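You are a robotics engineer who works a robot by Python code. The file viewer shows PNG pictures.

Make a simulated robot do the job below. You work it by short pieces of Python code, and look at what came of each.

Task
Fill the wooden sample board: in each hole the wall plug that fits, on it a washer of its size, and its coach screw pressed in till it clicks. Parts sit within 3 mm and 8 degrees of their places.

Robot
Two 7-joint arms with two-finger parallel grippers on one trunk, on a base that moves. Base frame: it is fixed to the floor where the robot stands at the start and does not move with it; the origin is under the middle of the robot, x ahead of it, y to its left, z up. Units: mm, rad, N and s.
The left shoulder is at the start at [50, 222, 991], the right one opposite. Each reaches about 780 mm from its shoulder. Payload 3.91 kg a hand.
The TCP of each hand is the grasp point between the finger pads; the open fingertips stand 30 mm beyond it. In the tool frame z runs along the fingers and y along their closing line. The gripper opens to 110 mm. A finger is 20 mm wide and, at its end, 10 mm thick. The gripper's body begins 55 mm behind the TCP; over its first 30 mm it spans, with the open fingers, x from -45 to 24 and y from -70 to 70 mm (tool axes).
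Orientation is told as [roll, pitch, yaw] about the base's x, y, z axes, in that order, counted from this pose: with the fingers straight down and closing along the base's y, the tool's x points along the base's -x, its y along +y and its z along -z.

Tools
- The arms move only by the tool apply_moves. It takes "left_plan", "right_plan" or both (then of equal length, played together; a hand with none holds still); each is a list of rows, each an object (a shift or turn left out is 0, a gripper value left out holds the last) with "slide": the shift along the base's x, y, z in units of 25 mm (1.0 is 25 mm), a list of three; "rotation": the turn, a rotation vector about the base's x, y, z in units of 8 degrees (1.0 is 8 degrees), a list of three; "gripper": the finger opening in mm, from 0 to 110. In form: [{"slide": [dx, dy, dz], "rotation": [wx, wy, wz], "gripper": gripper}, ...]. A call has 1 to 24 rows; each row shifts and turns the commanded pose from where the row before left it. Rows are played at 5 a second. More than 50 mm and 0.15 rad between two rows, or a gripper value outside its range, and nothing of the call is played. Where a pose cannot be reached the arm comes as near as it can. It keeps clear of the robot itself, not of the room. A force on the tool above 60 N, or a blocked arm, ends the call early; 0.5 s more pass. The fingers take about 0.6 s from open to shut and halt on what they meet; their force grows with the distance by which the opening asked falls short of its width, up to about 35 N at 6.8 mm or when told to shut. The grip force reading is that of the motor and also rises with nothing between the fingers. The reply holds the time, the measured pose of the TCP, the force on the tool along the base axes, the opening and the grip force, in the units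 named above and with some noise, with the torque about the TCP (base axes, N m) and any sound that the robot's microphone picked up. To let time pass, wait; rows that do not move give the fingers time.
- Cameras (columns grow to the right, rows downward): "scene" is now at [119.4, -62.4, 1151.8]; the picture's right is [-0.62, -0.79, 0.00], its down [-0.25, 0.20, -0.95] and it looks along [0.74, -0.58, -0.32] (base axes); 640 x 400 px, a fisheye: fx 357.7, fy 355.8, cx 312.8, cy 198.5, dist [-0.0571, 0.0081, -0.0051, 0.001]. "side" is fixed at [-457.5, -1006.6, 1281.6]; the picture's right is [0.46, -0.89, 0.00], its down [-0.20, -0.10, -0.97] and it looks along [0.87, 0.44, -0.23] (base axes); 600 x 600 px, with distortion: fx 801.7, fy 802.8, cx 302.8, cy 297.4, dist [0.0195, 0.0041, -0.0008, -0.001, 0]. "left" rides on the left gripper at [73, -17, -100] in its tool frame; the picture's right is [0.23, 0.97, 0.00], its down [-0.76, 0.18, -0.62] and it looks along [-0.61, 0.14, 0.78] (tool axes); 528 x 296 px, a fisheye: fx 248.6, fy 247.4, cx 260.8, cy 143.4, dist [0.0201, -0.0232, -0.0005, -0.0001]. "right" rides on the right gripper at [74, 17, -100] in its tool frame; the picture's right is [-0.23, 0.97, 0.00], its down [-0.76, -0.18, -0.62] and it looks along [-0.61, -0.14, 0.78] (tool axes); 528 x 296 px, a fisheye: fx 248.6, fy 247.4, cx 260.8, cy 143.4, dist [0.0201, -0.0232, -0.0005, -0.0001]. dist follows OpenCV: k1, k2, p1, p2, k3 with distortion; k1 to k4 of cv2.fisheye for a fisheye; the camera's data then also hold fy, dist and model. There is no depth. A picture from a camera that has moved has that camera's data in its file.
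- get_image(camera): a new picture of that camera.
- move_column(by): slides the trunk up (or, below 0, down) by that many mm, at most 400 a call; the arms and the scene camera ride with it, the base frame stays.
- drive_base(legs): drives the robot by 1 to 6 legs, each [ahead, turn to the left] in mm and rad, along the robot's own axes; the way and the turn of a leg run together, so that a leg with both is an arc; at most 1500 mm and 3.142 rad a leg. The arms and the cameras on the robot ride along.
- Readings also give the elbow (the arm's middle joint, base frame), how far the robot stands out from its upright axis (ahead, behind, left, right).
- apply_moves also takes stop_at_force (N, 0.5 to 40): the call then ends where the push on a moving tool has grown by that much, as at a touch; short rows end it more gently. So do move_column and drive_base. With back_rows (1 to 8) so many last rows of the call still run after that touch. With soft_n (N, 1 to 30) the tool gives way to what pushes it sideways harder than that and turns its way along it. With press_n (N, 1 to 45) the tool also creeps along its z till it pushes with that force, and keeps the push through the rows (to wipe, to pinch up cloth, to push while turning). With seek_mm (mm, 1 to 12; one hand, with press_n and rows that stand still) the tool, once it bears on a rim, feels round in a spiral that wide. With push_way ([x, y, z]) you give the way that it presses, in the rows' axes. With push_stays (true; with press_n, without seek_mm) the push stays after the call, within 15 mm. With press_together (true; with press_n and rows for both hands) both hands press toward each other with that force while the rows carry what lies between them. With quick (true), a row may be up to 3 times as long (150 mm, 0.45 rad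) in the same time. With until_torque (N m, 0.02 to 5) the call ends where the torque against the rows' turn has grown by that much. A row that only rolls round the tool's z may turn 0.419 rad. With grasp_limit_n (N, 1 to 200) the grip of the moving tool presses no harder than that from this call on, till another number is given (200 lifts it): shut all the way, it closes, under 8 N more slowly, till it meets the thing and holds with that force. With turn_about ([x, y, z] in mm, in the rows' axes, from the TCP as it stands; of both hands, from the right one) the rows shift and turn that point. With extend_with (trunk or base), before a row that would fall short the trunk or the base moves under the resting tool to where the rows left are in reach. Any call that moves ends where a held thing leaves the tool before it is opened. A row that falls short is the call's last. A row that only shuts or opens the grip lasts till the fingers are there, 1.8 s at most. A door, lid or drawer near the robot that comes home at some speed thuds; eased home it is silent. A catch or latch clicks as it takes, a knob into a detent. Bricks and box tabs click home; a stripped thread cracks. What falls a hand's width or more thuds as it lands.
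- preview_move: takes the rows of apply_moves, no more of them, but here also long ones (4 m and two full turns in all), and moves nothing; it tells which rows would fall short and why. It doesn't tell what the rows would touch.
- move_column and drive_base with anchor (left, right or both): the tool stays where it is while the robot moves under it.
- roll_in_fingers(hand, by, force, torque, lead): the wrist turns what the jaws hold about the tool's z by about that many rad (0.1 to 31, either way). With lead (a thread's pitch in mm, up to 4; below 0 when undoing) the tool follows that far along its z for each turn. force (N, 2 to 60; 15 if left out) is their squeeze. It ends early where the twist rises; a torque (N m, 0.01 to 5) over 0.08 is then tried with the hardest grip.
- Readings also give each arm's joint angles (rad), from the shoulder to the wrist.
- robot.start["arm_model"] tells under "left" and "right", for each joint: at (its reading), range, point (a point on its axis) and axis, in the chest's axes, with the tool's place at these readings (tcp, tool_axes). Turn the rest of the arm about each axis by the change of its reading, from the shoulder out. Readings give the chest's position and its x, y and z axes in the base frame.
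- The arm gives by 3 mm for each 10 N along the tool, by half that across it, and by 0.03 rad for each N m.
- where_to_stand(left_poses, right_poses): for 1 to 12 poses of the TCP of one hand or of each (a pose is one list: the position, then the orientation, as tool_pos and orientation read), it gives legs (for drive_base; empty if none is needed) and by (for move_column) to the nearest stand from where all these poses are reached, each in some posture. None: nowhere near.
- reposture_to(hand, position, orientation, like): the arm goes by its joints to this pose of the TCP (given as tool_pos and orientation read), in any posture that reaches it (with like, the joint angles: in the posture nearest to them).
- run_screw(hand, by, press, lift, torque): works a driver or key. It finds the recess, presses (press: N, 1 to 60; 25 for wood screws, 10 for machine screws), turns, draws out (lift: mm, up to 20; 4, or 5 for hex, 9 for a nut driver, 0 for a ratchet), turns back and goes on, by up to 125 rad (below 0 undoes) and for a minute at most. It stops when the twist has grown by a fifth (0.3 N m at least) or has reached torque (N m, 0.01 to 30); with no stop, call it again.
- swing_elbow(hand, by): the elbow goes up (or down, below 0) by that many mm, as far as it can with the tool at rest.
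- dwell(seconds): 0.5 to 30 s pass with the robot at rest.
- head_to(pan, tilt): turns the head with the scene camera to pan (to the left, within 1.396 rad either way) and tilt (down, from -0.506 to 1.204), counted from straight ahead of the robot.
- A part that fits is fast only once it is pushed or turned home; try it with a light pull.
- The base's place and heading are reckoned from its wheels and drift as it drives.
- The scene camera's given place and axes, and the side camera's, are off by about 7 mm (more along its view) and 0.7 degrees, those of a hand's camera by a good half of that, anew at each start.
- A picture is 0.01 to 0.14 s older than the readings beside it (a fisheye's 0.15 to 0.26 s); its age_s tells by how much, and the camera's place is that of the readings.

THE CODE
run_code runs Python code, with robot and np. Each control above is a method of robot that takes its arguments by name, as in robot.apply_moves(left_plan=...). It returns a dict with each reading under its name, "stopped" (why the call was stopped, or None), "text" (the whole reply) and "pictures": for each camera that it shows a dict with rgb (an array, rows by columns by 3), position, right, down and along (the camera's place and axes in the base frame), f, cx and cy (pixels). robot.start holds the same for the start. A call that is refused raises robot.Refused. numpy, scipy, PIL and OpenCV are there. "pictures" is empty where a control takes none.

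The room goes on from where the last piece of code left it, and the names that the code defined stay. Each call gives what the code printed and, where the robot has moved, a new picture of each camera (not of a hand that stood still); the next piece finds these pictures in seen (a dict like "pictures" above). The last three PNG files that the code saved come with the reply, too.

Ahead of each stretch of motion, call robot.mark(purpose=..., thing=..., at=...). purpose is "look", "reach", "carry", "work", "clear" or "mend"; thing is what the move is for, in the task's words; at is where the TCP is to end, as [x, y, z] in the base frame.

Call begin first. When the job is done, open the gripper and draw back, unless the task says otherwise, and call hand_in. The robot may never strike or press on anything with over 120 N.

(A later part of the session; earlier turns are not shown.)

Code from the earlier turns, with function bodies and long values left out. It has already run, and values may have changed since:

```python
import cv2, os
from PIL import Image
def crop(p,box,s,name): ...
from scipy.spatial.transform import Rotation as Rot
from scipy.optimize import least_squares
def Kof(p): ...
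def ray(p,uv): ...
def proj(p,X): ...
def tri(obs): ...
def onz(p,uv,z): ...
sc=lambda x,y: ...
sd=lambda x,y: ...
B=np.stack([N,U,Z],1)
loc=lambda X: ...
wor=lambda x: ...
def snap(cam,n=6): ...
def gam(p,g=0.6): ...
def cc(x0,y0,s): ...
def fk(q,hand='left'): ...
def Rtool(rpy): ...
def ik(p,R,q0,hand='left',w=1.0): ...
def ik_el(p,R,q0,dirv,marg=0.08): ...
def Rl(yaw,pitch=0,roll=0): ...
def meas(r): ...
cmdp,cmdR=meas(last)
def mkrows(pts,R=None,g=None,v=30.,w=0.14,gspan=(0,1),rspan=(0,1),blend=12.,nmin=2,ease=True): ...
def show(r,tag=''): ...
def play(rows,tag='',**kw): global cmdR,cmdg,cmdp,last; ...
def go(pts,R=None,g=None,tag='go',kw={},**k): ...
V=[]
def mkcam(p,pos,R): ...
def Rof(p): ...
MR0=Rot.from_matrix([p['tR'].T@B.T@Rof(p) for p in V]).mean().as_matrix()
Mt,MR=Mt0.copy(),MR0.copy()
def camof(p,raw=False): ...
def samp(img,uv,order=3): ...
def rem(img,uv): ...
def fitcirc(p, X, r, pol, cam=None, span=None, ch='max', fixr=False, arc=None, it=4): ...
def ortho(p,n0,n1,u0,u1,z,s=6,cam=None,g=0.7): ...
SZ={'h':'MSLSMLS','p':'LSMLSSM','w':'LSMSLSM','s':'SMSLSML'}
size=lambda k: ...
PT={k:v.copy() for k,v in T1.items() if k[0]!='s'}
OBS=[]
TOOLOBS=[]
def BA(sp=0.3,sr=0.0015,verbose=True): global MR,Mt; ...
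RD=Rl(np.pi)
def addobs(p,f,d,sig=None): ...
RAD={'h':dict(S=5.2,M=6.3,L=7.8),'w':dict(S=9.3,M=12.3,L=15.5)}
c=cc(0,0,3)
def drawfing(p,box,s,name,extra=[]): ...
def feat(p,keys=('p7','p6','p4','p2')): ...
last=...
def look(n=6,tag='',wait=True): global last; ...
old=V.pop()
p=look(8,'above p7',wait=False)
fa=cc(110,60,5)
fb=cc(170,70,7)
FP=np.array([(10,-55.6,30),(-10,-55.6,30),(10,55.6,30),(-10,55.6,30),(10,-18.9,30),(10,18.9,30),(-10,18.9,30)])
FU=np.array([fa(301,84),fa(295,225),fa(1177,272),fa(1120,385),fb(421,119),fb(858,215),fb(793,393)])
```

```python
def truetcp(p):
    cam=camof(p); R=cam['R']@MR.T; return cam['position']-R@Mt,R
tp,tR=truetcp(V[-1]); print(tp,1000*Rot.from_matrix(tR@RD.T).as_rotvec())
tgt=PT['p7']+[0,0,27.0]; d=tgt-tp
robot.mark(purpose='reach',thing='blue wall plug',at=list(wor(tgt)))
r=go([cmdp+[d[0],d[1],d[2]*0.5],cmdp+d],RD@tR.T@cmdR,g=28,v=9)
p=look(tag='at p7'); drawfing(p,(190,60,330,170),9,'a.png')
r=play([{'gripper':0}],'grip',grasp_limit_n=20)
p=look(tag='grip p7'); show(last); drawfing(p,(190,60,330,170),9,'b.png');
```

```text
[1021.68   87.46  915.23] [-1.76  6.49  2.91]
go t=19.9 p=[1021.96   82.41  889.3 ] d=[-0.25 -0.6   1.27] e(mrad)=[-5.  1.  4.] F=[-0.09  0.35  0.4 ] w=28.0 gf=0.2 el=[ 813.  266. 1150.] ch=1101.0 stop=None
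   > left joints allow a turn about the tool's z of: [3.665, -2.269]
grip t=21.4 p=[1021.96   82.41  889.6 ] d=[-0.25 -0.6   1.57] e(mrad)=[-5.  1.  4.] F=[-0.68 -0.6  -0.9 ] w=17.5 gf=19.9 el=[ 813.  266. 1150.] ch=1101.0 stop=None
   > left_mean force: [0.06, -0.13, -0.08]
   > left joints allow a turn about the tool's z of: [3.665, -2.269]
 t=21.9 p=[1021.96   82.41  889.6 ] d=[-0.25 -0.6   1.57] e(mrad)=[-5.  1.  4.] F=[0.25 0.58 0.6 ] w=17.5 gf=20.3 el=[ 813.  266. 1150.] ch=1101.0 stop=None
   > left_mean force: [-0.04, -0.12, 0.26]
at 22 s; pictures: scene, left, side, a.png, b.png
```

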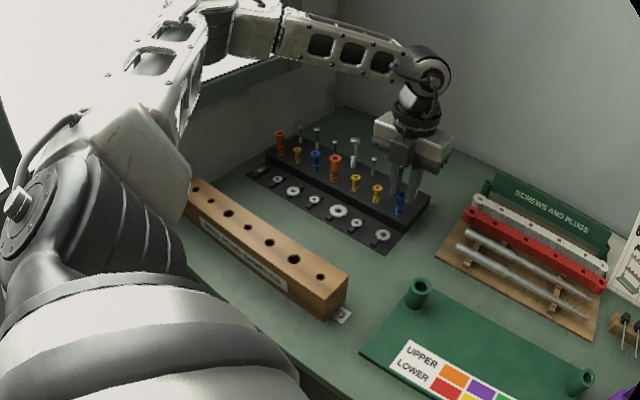

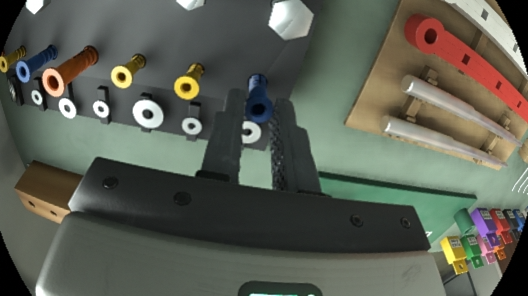

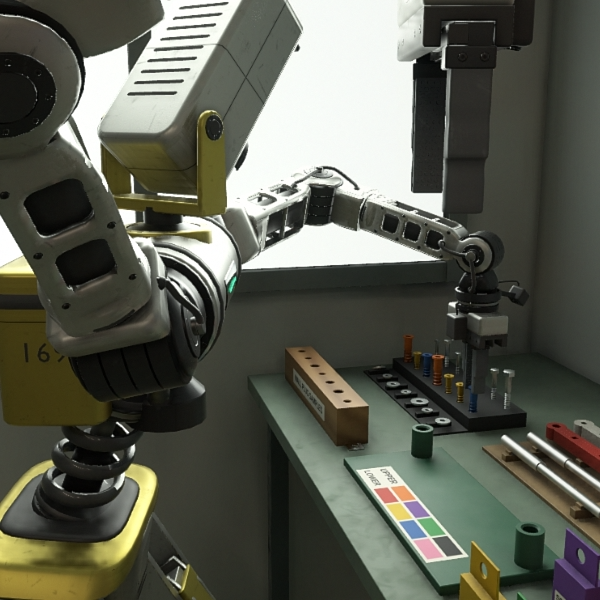

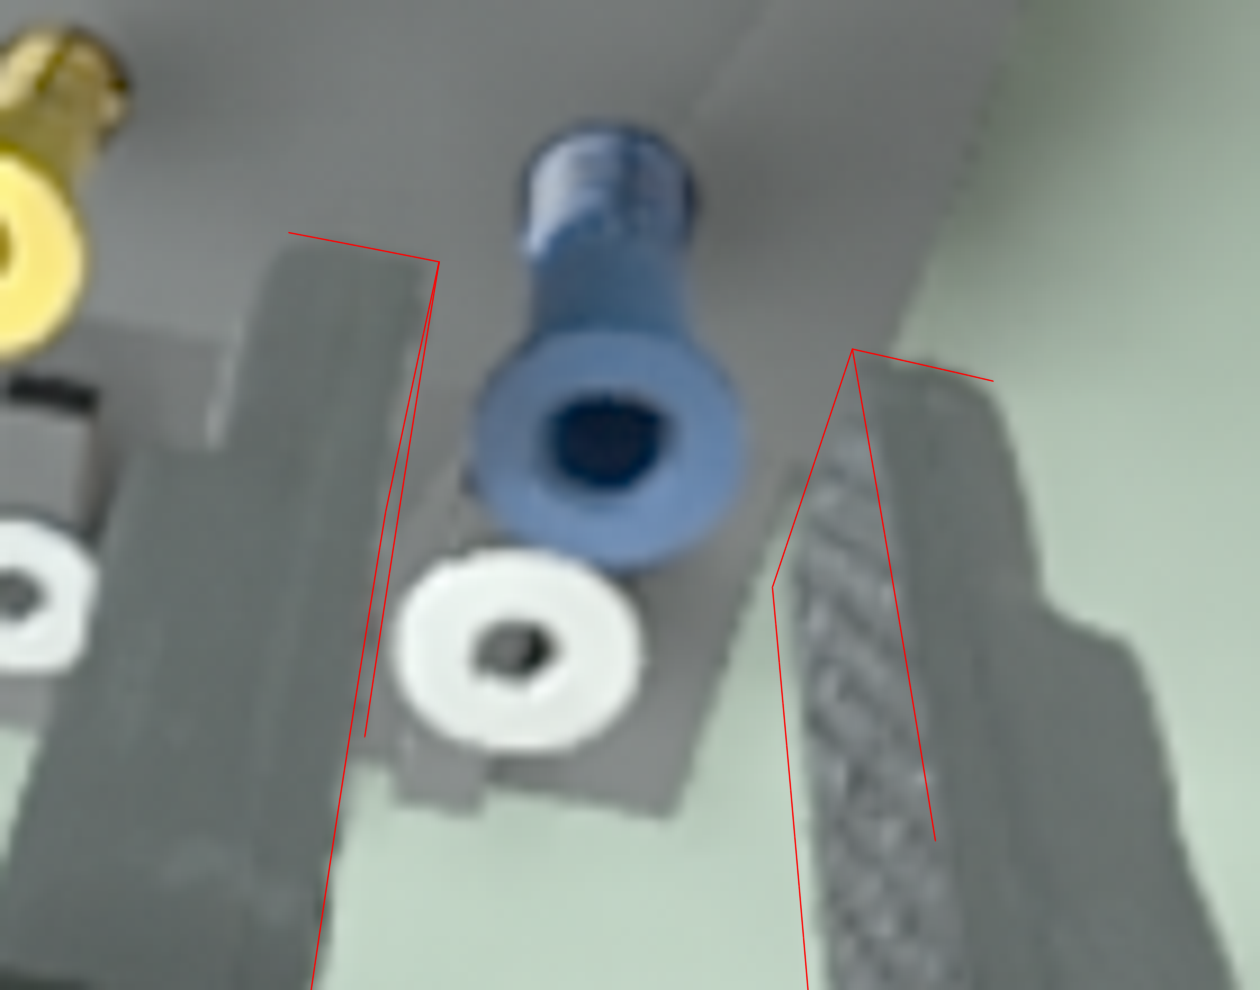

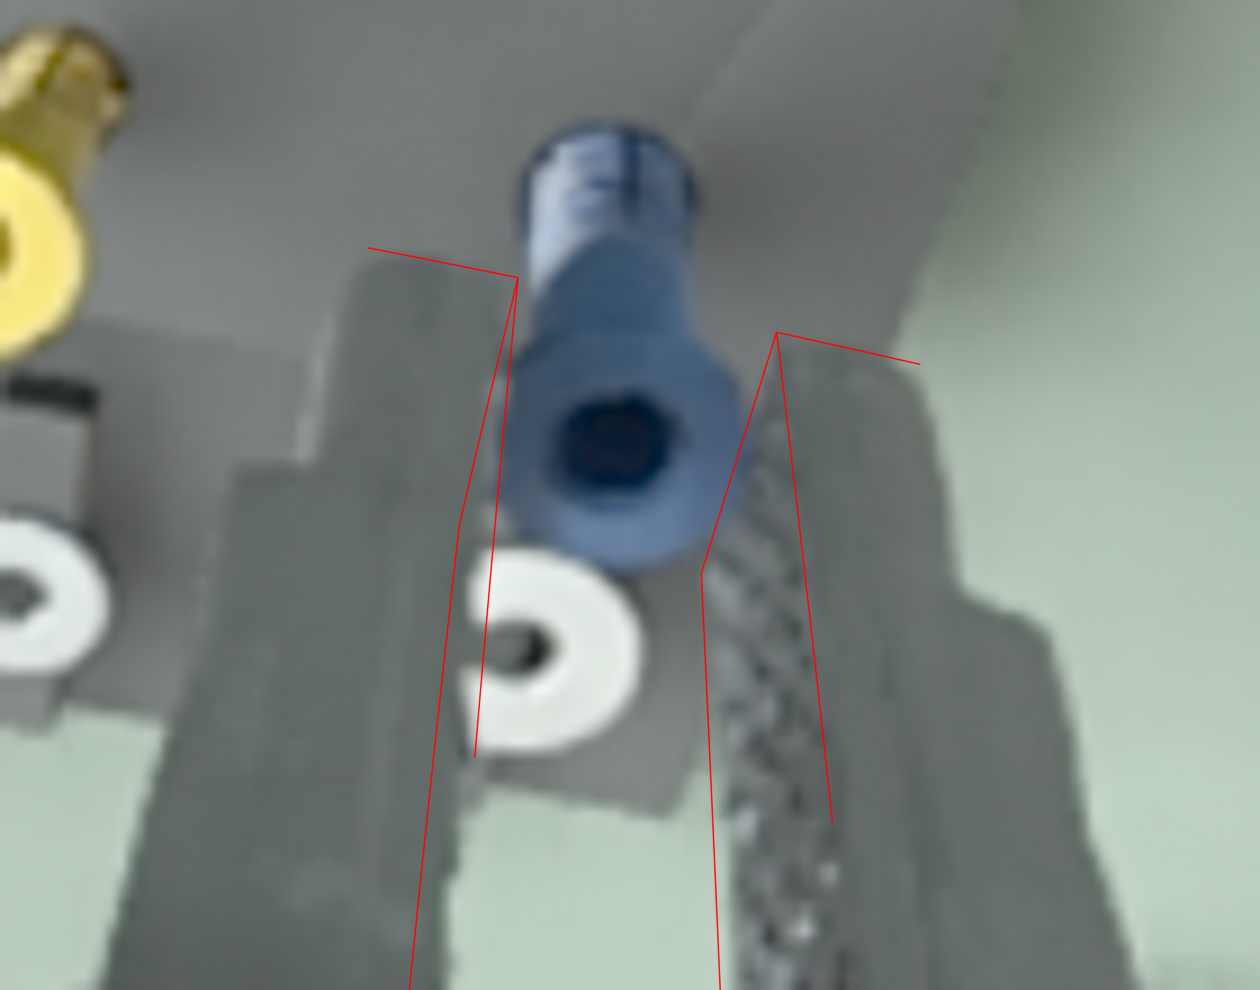

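```python
RI=dict(S=3.1,M=4.2,L=5.3);RO=dict(S=8.1,M=9.3,L=10.7)
def measure(p,k,cam):
    X=PT[k]
    if k[0] in 'pq':
        s=SZ['h' if k[0]=='q' else 'p'][int(k[1])-1]
        Xi,ri,e1,m1=fitcirc(p,X,RI[s],1,cam=cam,span=2.2)
        Xo,ro,e,m=fitcirc(p,Xi,RO[s],-1,cam=cam)
        ok=abs(ri-RI[s])<0.7 and abs(ro-RO[s])<0.6 and np.linalg.norm(Xo-Xi)<1.0 and e<0.25
        return 0.4*Xi+0.6*Xo,ok,0.15
    r0=RAD[k[0]][size(k)]
    Xo,ro,e,m=fitcirc(p,X,r0,-1 if k[0]=='w' else 1,cam=cam,span=3.5)
    return Xo,abs(ro-r0)<0.7 and e<0.22 and m>8,0.35 if k[0]=='w' else 0.15
def visible(p,k,cam,rad=None):
    rad=rad or {'h':9,'p':11,'w':15,'q':11}[k[0]]; th=np.linspace(0,6.28,12); X=PT[k]+rad*np.c_[np.cos(th),np.sin(th),0*th]
    uv=proj(cam,X)
    if uv.min()<3 or uv[:,0].max()>524 or np.hypot(*(uv-[263,148]).T).max()>262: return False
    d=(X-cam['position'])@cam['R']@MR.T
    if (d[:,0]/d[:,2]).min()<-1.05: return False
    for xf in (10,0,-10):
        t=(xf-Mt[0])/d[:,0]; Y=Mt+d*t[:,None]
        if np.any((t>0)&(t<1)&(Y[:,2]<31)&(abs(Y[:,1])>p['w']/2-1)&(abs(Y[:,1])<p['w']/2+16)): return False
    return True
GONE=set()
def locate(p,keys=None,add=True,skip=()):
    cam0=camof(p,True); cam=cam0
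    keys=keys or [k for k in PT if k[0] in 'hpw' and k not in GONE and k not in skip and visible(p,k,cam0)]
    def mk(x):
        R=Rot.from_rotvec(x[3:]/1000).as_matrix()@p['tR']; return mkcam(p,p['tp']+x[:3]+R@Mt,R@MR)
    x=np.zeros(6);ob=[]
    for it in range(2):
        ob=[]
        for k in keys:
            X,ok,sg=measure(p,k,cam)
            if ok: ob.append((k,proj(cam,X),sg))
        if not ob: print('no features',keys); return x
        XX=np.array([PT[o[0]] for o in ob]);UV=np.array([o[1] for o in ob]);SG=np.array([o[2] for o in ob])*1.5
        s=least_squares(lambda x:np.r_[x[:3]/1.5,x[3:]/2.5,((proj(mk(x),XX)-UV)/SG[:,None]).ravel()],x,loss='soft_l1',f_scale=2); x=s.x; cam=mk(x)
    p['cam']=cam
    print(' locate',p['tag'],[o[0] for o in ob],x,'rms',np.sqrt(np.mean((proj(cam,XX)-UV)**2)).round(2))
    if add:
        OBS[:]=[o for o in OBS if o[0] is not p]; OBS.extend([(p,*o) for o in ob])
    return x
locate(V[-2]); GONE.add('p7'); locate(V[-1],add=False,skip=['w7'])
def intool(p,X):
    tp,tR=truetcp(p); return (X-tp)@tR
X=fitcirc(V[-1],PT['p7'],4.2,1)[0]; held=intool(V[-1],X); print('held top in tool',held,X-PT['p7'])
h=PT['h5']; robot.mark(purpose='carry',thing='blue wall plug',at=list(wor(h+[0,0,31])))
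rows=mkrows([cmdp+[0,0,48],[870,160,955],[h[0],h[1],950]],v=24,blend=25); print(len(rows),robot.preview_move(left_plan=rows)['text'])
r=play(rows); print(r['left_joint angles'])
p=look(tag='over h5'); crop(p,(0,0,528,296),3,'a.png'); locate(p,skip=['h5'])
Sa=snap('side');Sb=snap('scene');crop(gam(Sa),(280,300,400,420),8,'b.png');crop(gam(Sb),(220,160,340,280),8,'c.png')
```

```text
locate at p7 ['p3', 'p4', 'p5', 'p6', 'w2', 'w3', 'w4', 'w5'] [-0.22  0.6  -0.92 -0.14 -0.57  1.42] rms 0.09
 locate grip p7 ['p3', 'p4', 'p5', 'p6', 'w2', 'w3', 'w4', 'w5'] [-0.21  0.57 -0.9  -0.09 -0.34  1.22] rms 0.08
held top in tool [ 0.43  0.04 27.45] [ 0.44 -0.61  0.  ]
14 every row is in reach
 t=25.2 p=[810.83 176.23 949.7 ] d=[-1.97 -0.92 -0.3 ] e(mrad)=[-5.  1.  2.] F=[ 0.39  0.73 -1.1 ] w=17.5 gf=20.0 el=[ 612.  370. 1054.] ch=1100.3 stop=None
   > left joints allow a turn about the tool's z of: [3.84, -2.094]
[2.162, 1.876, -1.89, 2.416, -1.499, 1.859, 0.838]
 locate over h5 ['h4', 'h6', 'h1', 'h2', 'h3', 'h7'] [ 2.01  0.29  0.16 -0.68 -0.43 -0.14] rms 0.17
at 26 s; pictures: scene, left, side, a.png, b.png, c.png
```

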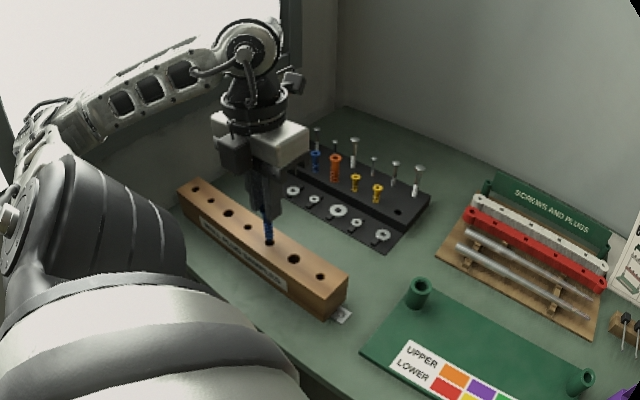

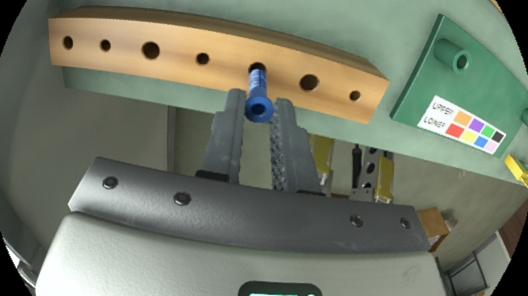

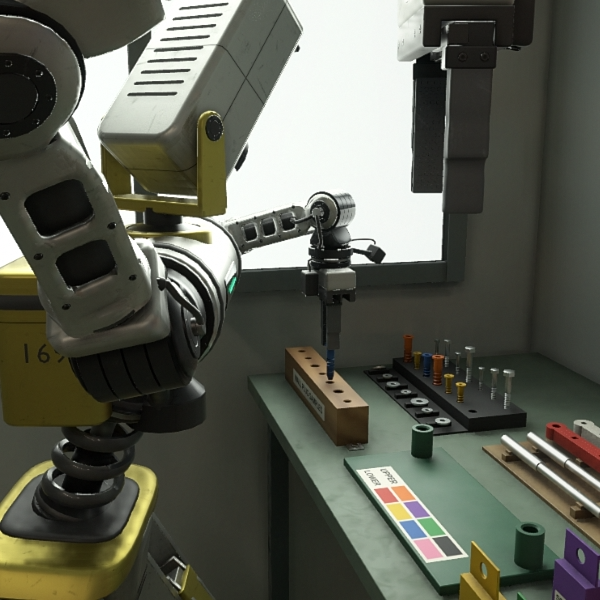

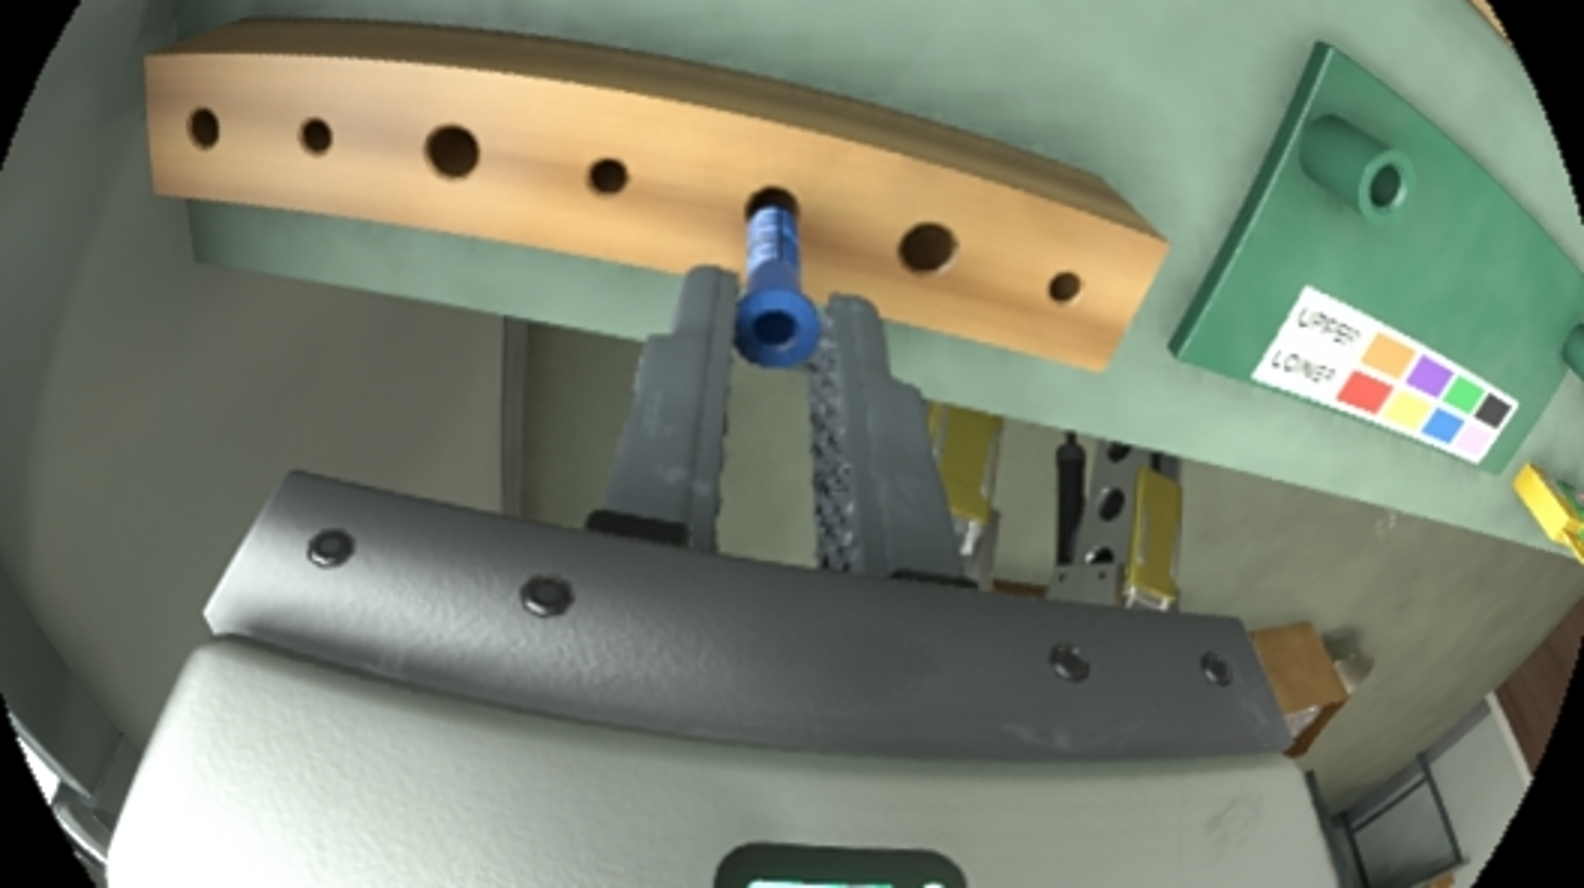

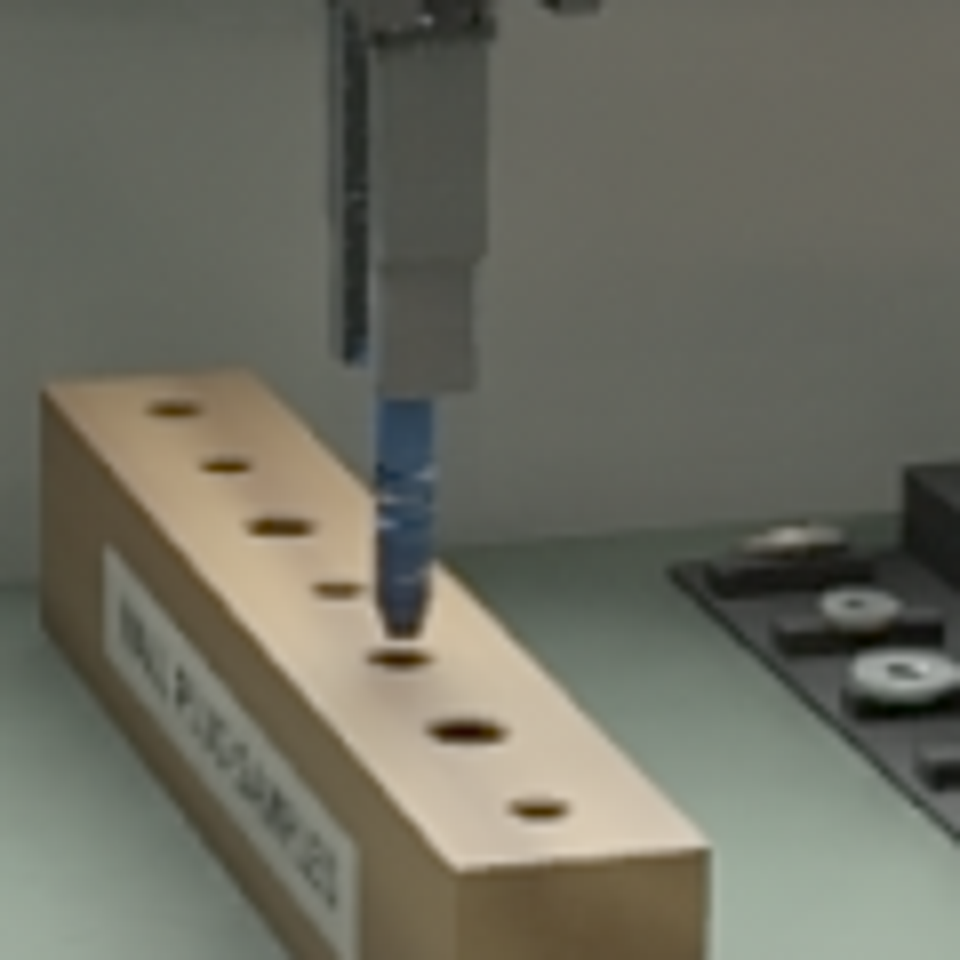

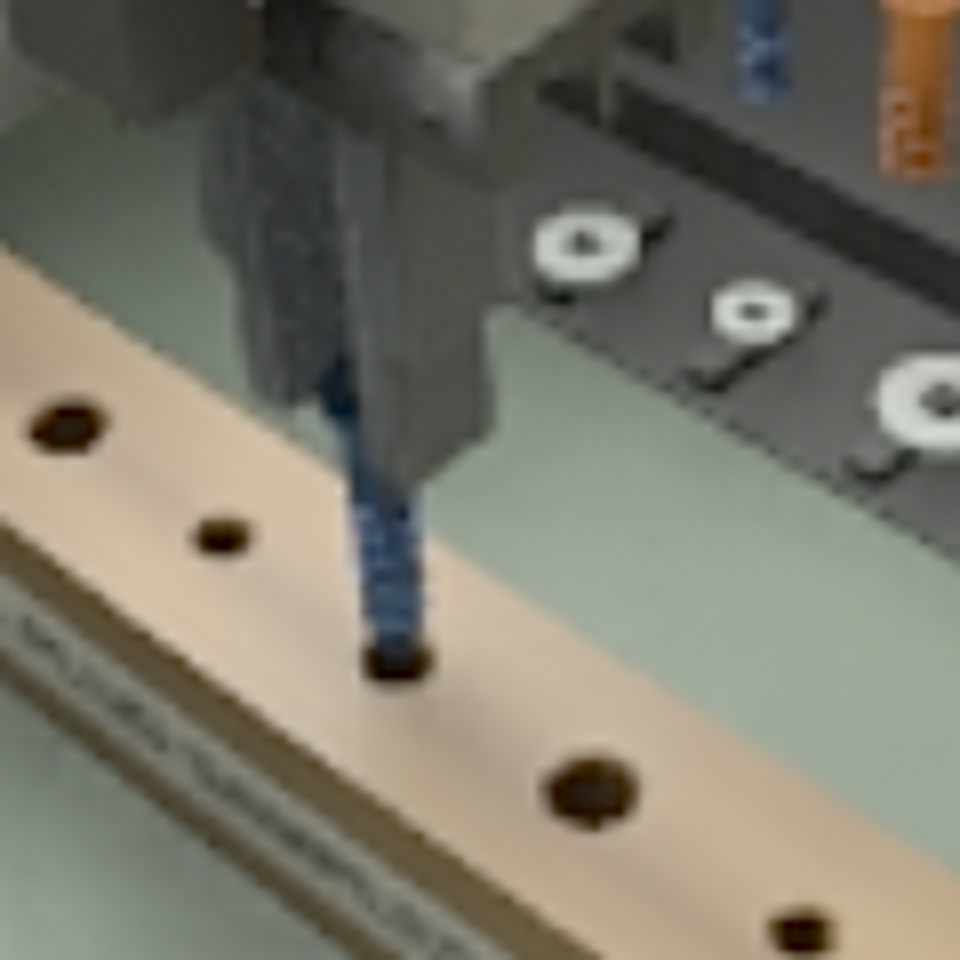

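```python
BA(sp=0.8,sr=0.002,verbose=False)
for k in sorted(PT): print(k,PT[k])
p=V[-1]; tp,tR=truetcp(p); top=tp+tR@held; print(top,PT['h5'],1000*Rot.from_matrix(tR@RD.T).as_rotvec())
d=PT['h5']-(top+[-0.2,0.3,0]); print(d)
robot.mark(purpose='work',thing='blue wall plug into its hole',at=list(wor(PT['h5']+[0,0,31])))
r=go([cmdp+[d[0],d[1],-4],cmdp+[d[0],d[1],d[2]+2]],v=5,blend=2,kw=dict(stop_at_force=10))
p=look(tag='in h5'); show(last); crop(p,(130,20,400,170),5,'a.png')
Sa=snap('side');crop(gam(Sa),(280,300,400,420),8,'b.png')
```

```text
mount [  75.7   -17.25 -101.56] [-6.27 -4.64 -9.4 ] +- [0.35 0.33 0.46 1.27 1.44 2.36] cost 30.360493087075834 164
h1 [813.52 360.44 857.14]
h2 [813.34 314.54 857.14]
h3 [813.09 268.68 857.11]
h4 [812.71 222.81 857.14]
h5 [812.25 176.85 857.14]
h6 [812.   130.79 857.11]
h7 [811.53  84.56 857.14]
p1 [1023.11  358.76  871.46]
p2 [1022.92  313.04  851.21]
p3 [1022.71  267.45  861.36]
p4 [1022.43  221.24  871.47]
p5 [1022.23  175.36  851.25]
p6 [1021.91  129.43  851.23]
p7 [1021.61   83.36  861.34]
w2 [965.12 313.22 812.75]
w3 [958.05 266.22 812.67]
w4 [964.4  221.61 812.4 ]
w5 [968.18 171.27 812.7 ]
w6 [963.9  129.56 812.57]
w7 [968.39  79.71 812.58]
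[812.69 175.86 922.72] [812.25 176.85 857.14] [-3.55 -5.6   0.92]
[ -0.24   0.69 -65.58]
go t=28.8 p=[812.6  176.11 902.3 ] d=[ 0.05 -1.73 15.88] e(mrad)=[-6.  0.  7.] F=[ 0.62 -2.3   1.2 ] w=17.5 gf=20.3 el=[ 597.  370. 1062.] ch=1100.3 stop=stopped in row 13 (left hand): the force on the tool changed by as much as was asked; the commanded pose now lies on the row's line, as far along as the tool got
   > left joints allow a turn about the tool's z of: [3.665, -2.094]
   > stopped in row 13 (left hand): the force on the tool changed by as much as was asked; the commanded pose now lies on the row's line, as far along as the tool got
 t=29.3 p=[812.6  176.11 902.3 ] d=[0. 0. 0.] e(mrad)=[-6.  0.  7.] F=[ 0.   -1.35  0.7 ] w=17.5 gf=20.4 el=[ 597.  370. 1062.] ch=1100.3 stop=None
   > left_mean force: [-0.49, -1.26, 0.23]
at 29 s; pictures: scene, left, side, a.png, b.png
```

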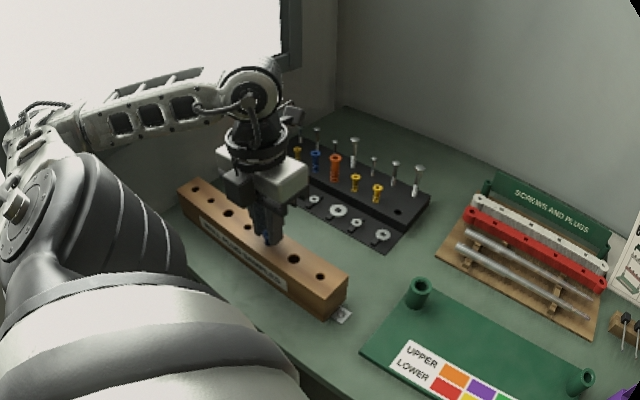

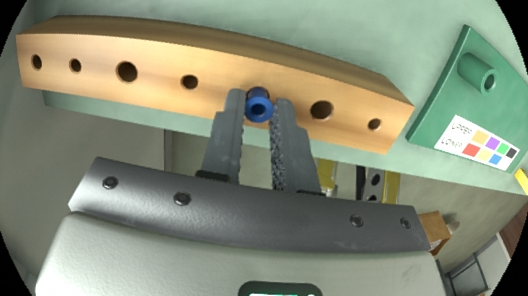

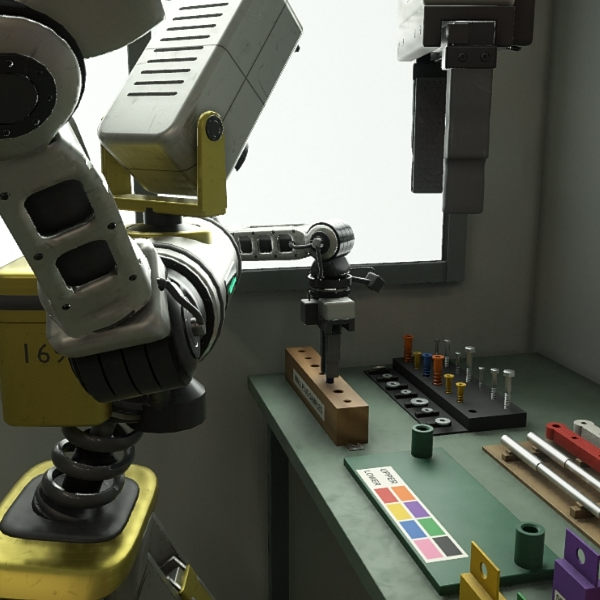

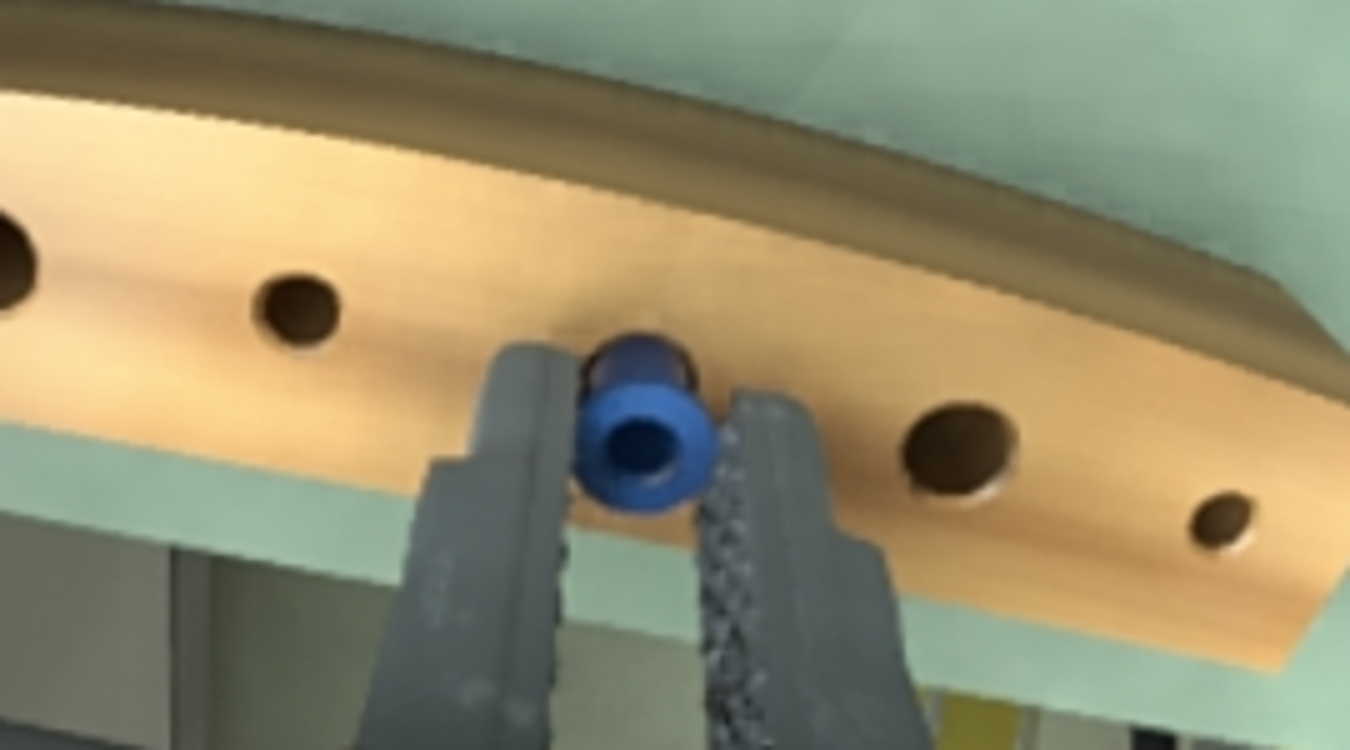

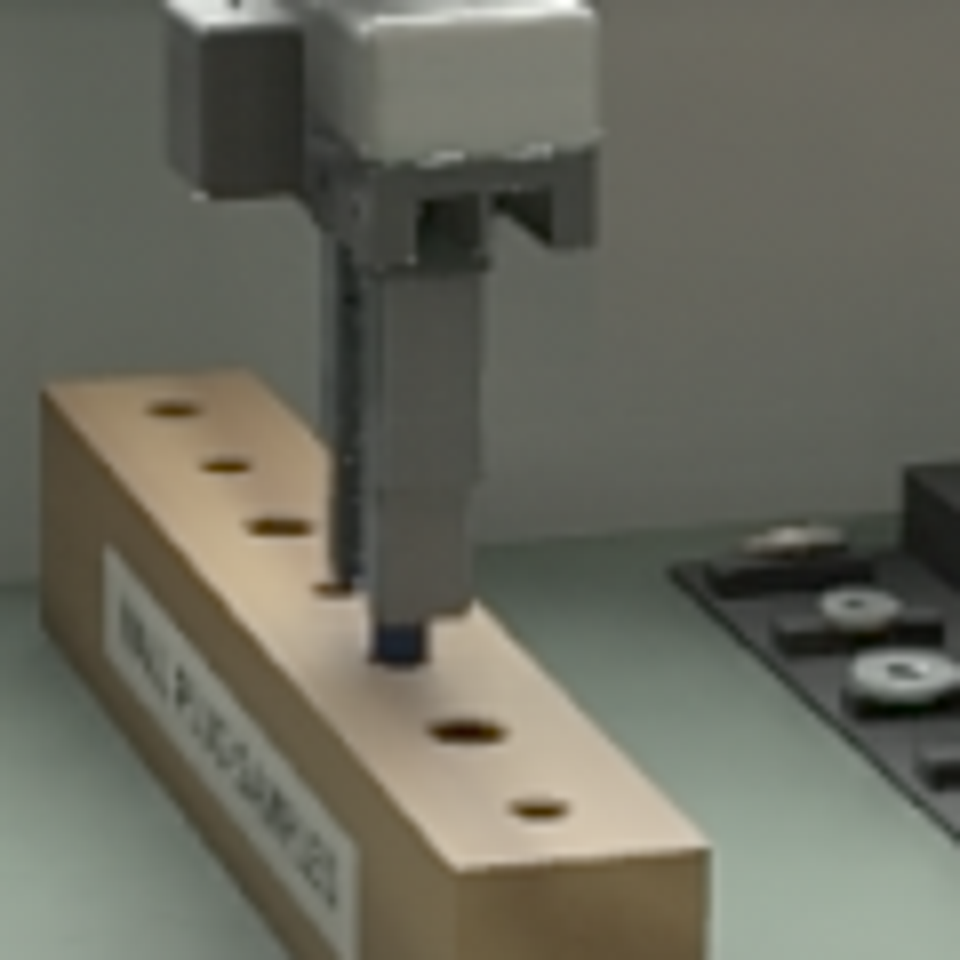

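```python
def heldtop(p,r=4.2,z=27.45):
    cam=mkcam(p,RD@Mt,RD@MR); X=fitcirc(p,[0,0,-z],r,1,cam=cam,span=2)[0]; return X@RD
locate(V[-1],skip=['h5']); print(heldtop(V[-2]),heldtop(V[-1]),truetcp(V[-1])[0])
rows=mkrows([cmdp+[0,0,-6.5]],v=2.2)+[{},{}]
r=play(rows,'press',grasp_limit_n=30)
p=look(tag='press h5',wait=False); print(heldtop(p)); locate(p,skip=['h5'],add=False); print(truetcp(p)[0])
```

```text
locate in h5 ['h6', 'h1', 'h2', 'h3', 'h7'] [-0.66  0.66  0.92 -1.65  0.1  -2.93] rms 0.07
[ 0.56 -0.05 27.45] [ 0.48 -0.06 27.45] [811.94 176.78 903.22]
press t=30.6 p=[812.19 177.15 903.5 ] d=[-0.41  1.04  7.7 ] e(mrad)=[-1. -1.  4.] F=[-0.26 -0.44 18.5 ] w=17.4 gf=29.7 el=[ 599.  368. 1064.] ch=1100.3 stop=None
   > left_mean force: [-0.61, -0.54, 18.5]
   > left joints allow a turn about the tool's z of: [3.665, -2.094]
[ 0.46 -0.09 27.45]
 locate press h5 ['h4', 'h6', 'h1', 'h2', 'h7'] [-0.86 -0.72 -0.49 -0.99  0.11 -0.41] rms 0.06
[811.33 176.44 903.01]
at 31 s; pictures: scene, side
```

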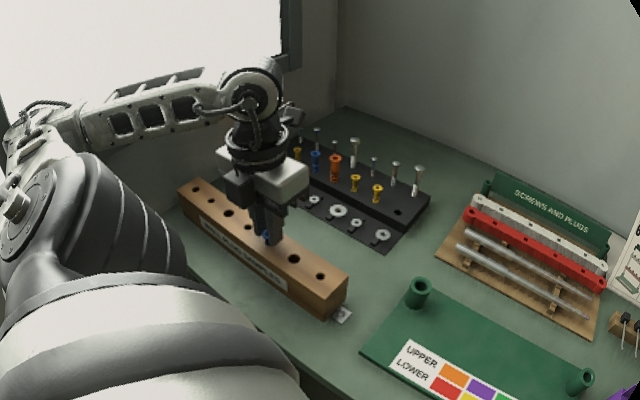

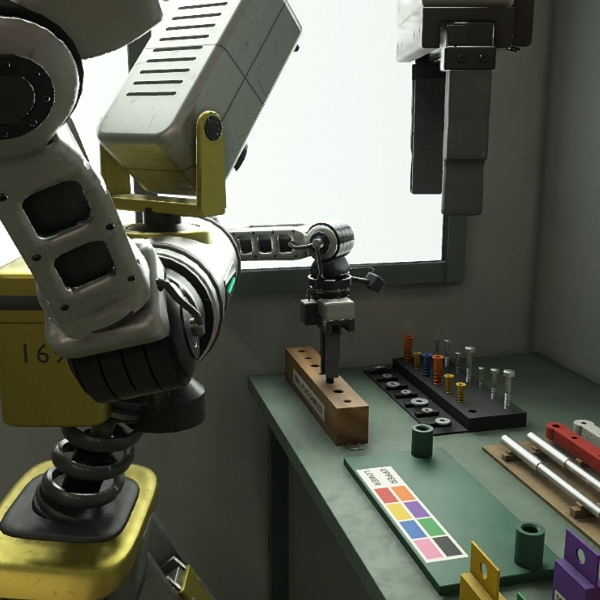

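```python
r=play(mkrows([cmdp+[0,0,-4.5]],v=2.3)+[{},{}],'press')
p=look(tag='press h5',wait=False); print(heldtop(p)); locate(p,skip=['h5'],add=False); print(truetcp(p)[0])
if truetcp(p)[0][2]>901.5:
    r=play(mkrows([[cmdp[0],cmdp[1],904.6]],v=4)+[{},{}],'pull')
    p=look(tag='pull h5',wait=False); print(heldtop(p)); locate(p,skip=['h5'],add=False); print(truetcp(p)[0])
```

```text
press t=31.7 p=[812.92 176.91 900.7 ] d=[0.31 0.8  9.4 ] e(mrad)=[ 1. -6.  5.] F=[ 0.16 -0.42 22.7 ] w=17.4 gf=29.8 el=[ 601.  371. 1064.] ch=1100.2 stop=None
   > left_mean force: [0.0, -0.12, 23.68]
   > left joints allow a turn about the tool's z of: [3.665, -2.094]
[-0.76  0.14 27.45]
 locate press h5 ['h4', 'h6', 'h1', 'h2', 'h3', 'h7'] [-0.55 -0.3   0.35 -0.98  0.07 -0.67] rms 0.07
[812.37 176.61 901.05]
at 32 s; pictures: scene, side
```

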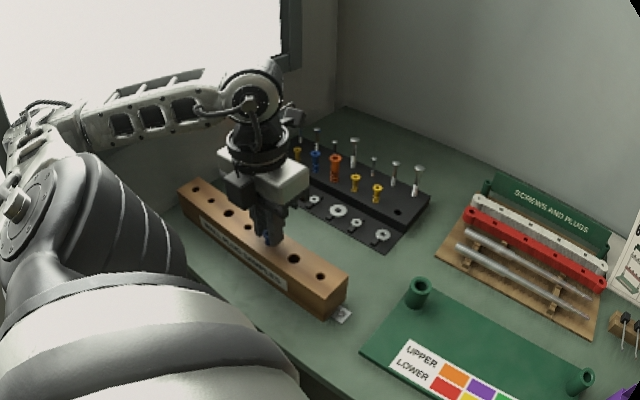

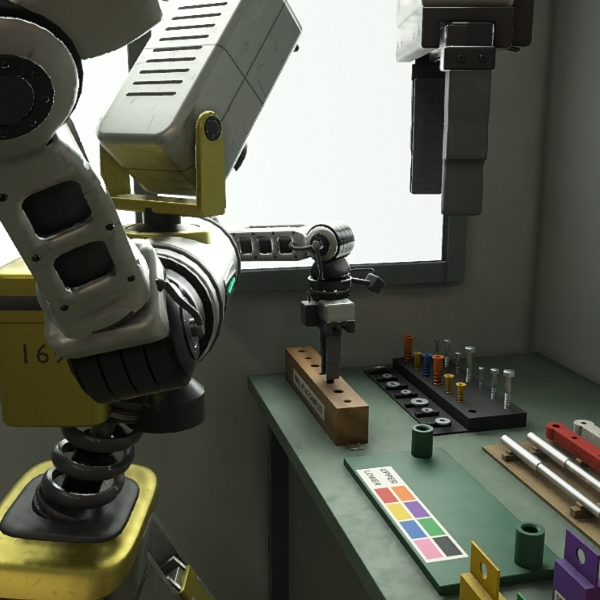

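```python
r=play(mkrows([[cmdp[0],cmdp[1],902.0]],v=4)+[{},{}],'pull')
p=look(tag='pull h5',wait=False); print(heldtop(p)); locate(p,skip=['h5'],add=False); print(truetcp(p)[0]); crop(p,(130,20,400,170),5,'a.png')
```

```text
pull t=32.9 p=[812.08 176.58 902.  ] d=[-0.52  0.47  0.  ] e(mrad)=[-6.  3.  4.] F=[ 2.19 -1.3  -0.6 ] w=17.4 gf=29.0 el=[ 598.  369. 1064.] ch=1100.3 stop=None
   > left_mean force: [-0.9, -1.79, -0.56]
   > left joints allow a turn about the tool's z of: [3.665, -2.094]
[-0.99  0.01 27.45]
 locate pull h5 ['h6', 'h1', 'h2', 'h3', 'h7'] [-0.41  0.22  0.23 -0.26  0.05  0.07] rms 0.06
[811.67 176.8  902.23]
at 33 s; pictures: scene, side, a.png
```

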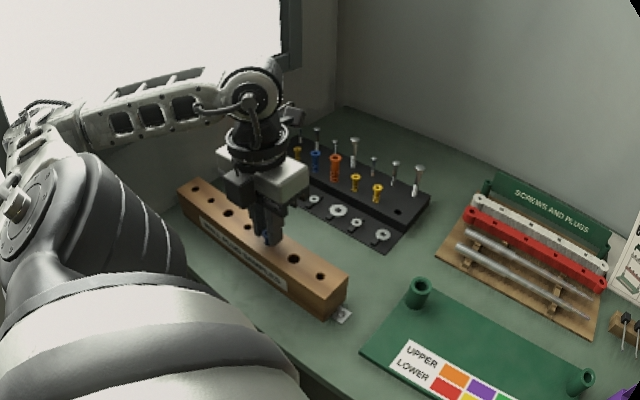

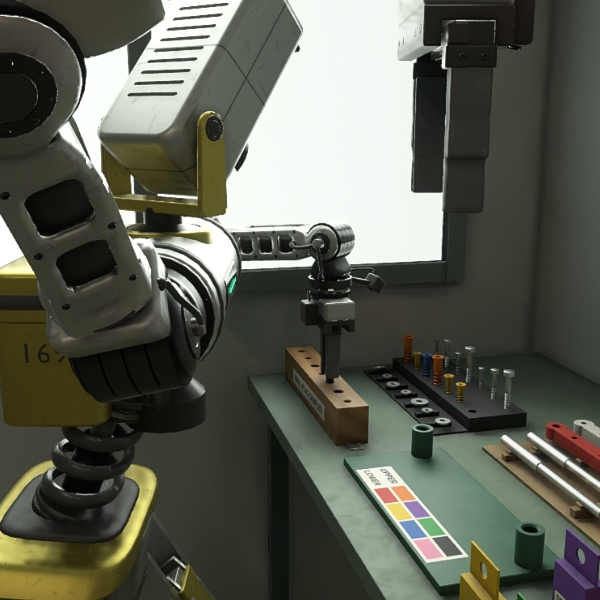

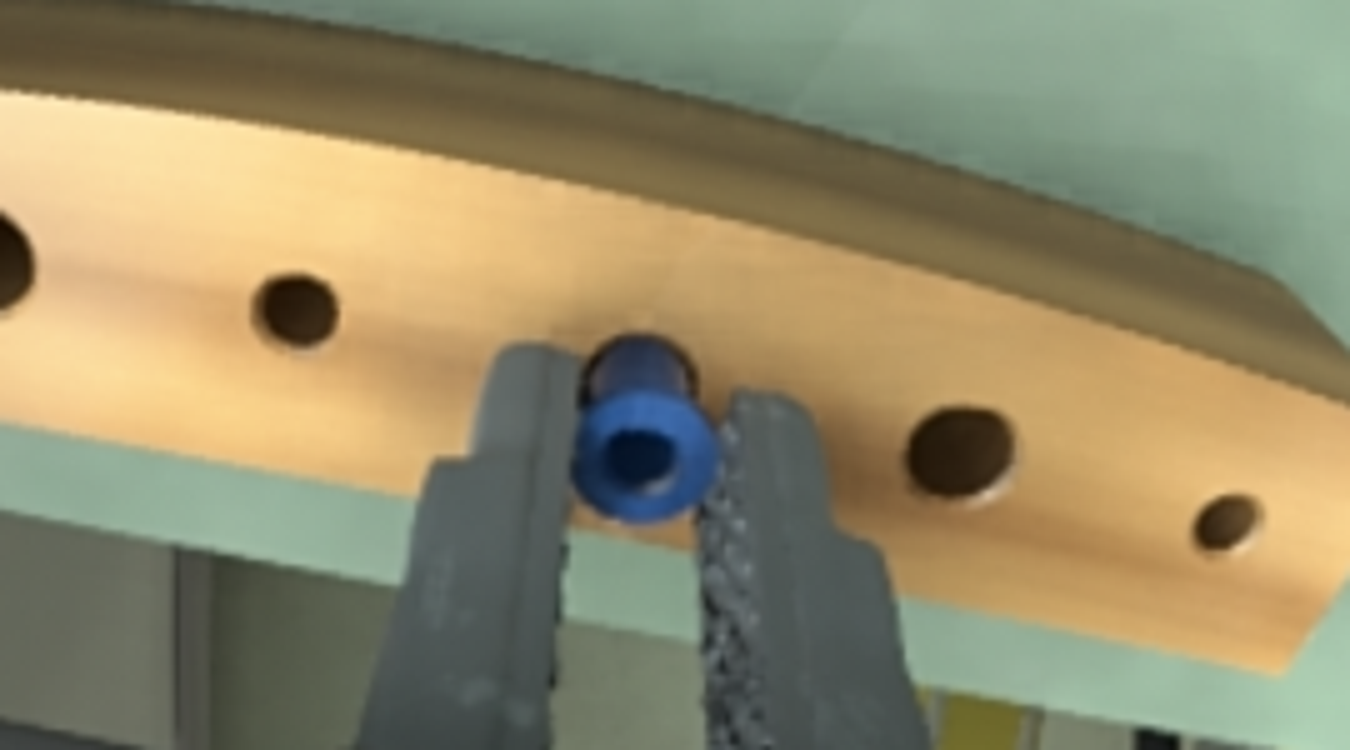

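```python
COL=dict(S='yellow',M='blue',L='orange'); PLEN=dict(S=50,M=60,L=70); NM=dict(S='small',M='medium',L='large')
robot.mark(purpose='work',thing='blue wall plug into its hole',at=list(wor([812,177,900])))
r=play(mkrows([cmdp+[0,0,-3.0]],v=4)+[{}],'seat')
robot.mark(purpose='clear',thing='blue wall plug',at=list(wor(cmdp+[0,0,20])))
r=play([{'gripper':28}],'open')
def reach_plug(k,R=RD):
    X=PT[k]; robot.mark(purpose='reach',thing=COL[size(k)]+' wall plug',at=list(wor(X+[0,0,24])))
    zt=max(cmdp[2]+22,X[2]+50)
    r=go([[cmdp[0],cmdp[1],zt],[X[0]-45,X[1],zt],X+[0,0,46]],R,g=28,v=26,blend=16,rspan=(0.1,0.9),tag='reach '+k)
    p=look(tag='above '+k); locate(p); return p
p=reach_plug('p5'); crop(p,(0,0,528,296),2.5,'a.png')
```

```text
seat t=33.6 p=[812.89 176.13 900.9 ] d=[0.28 0.01 1.9 ] e(mrad)=[-4.  3.  4.] F=[ 1.32 -0.92  2.2 ] w=17.4 gf=29.5 el=[ 598.  369. 1064.] ch=1100.4 stop=None
   > left joints allow a turn about the tool's z of: [3.665, -2.094]
open t=34.2 p=[811.88 176.36 899.2 ] d=[-0.72  0.25  0.2 ] e(mrad)=[-6.  3.  6.] F=[ 0.25 -0.62  0.4 ] w=28.5 gf=0.0 el=[ 595.  368. 1063.] ch=1100.3 stop=None
   > left_mean force: [0.07, -0.33, 0.97]
   > left joints allow a turn about the tool's z of: [3.665, -2.094]
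reach p5 t=36.8 p=[1021.39  176.56  898.2 ] d=[-0.83  1.19  0.95] e(mrad)=[-1.  4.  1.] F=[ 0.5  -1.39 -1.1 ] w=28.5 gf=0.0 el=[ 769.  312. 1124.] ch=1101.4 stop=None
   > left joints allow a turn about the tool's z of: [3.491, -2.443]
 locate above p5 ['p2', 'p3', 'p4', 'p5', 'w2', 'w3', 'w7'] [-0.14 -0.02 -1.49 -1.47  0.13 -0.06] rms 0.17
at 37 s; pictures: scene, left, side, a.png
```

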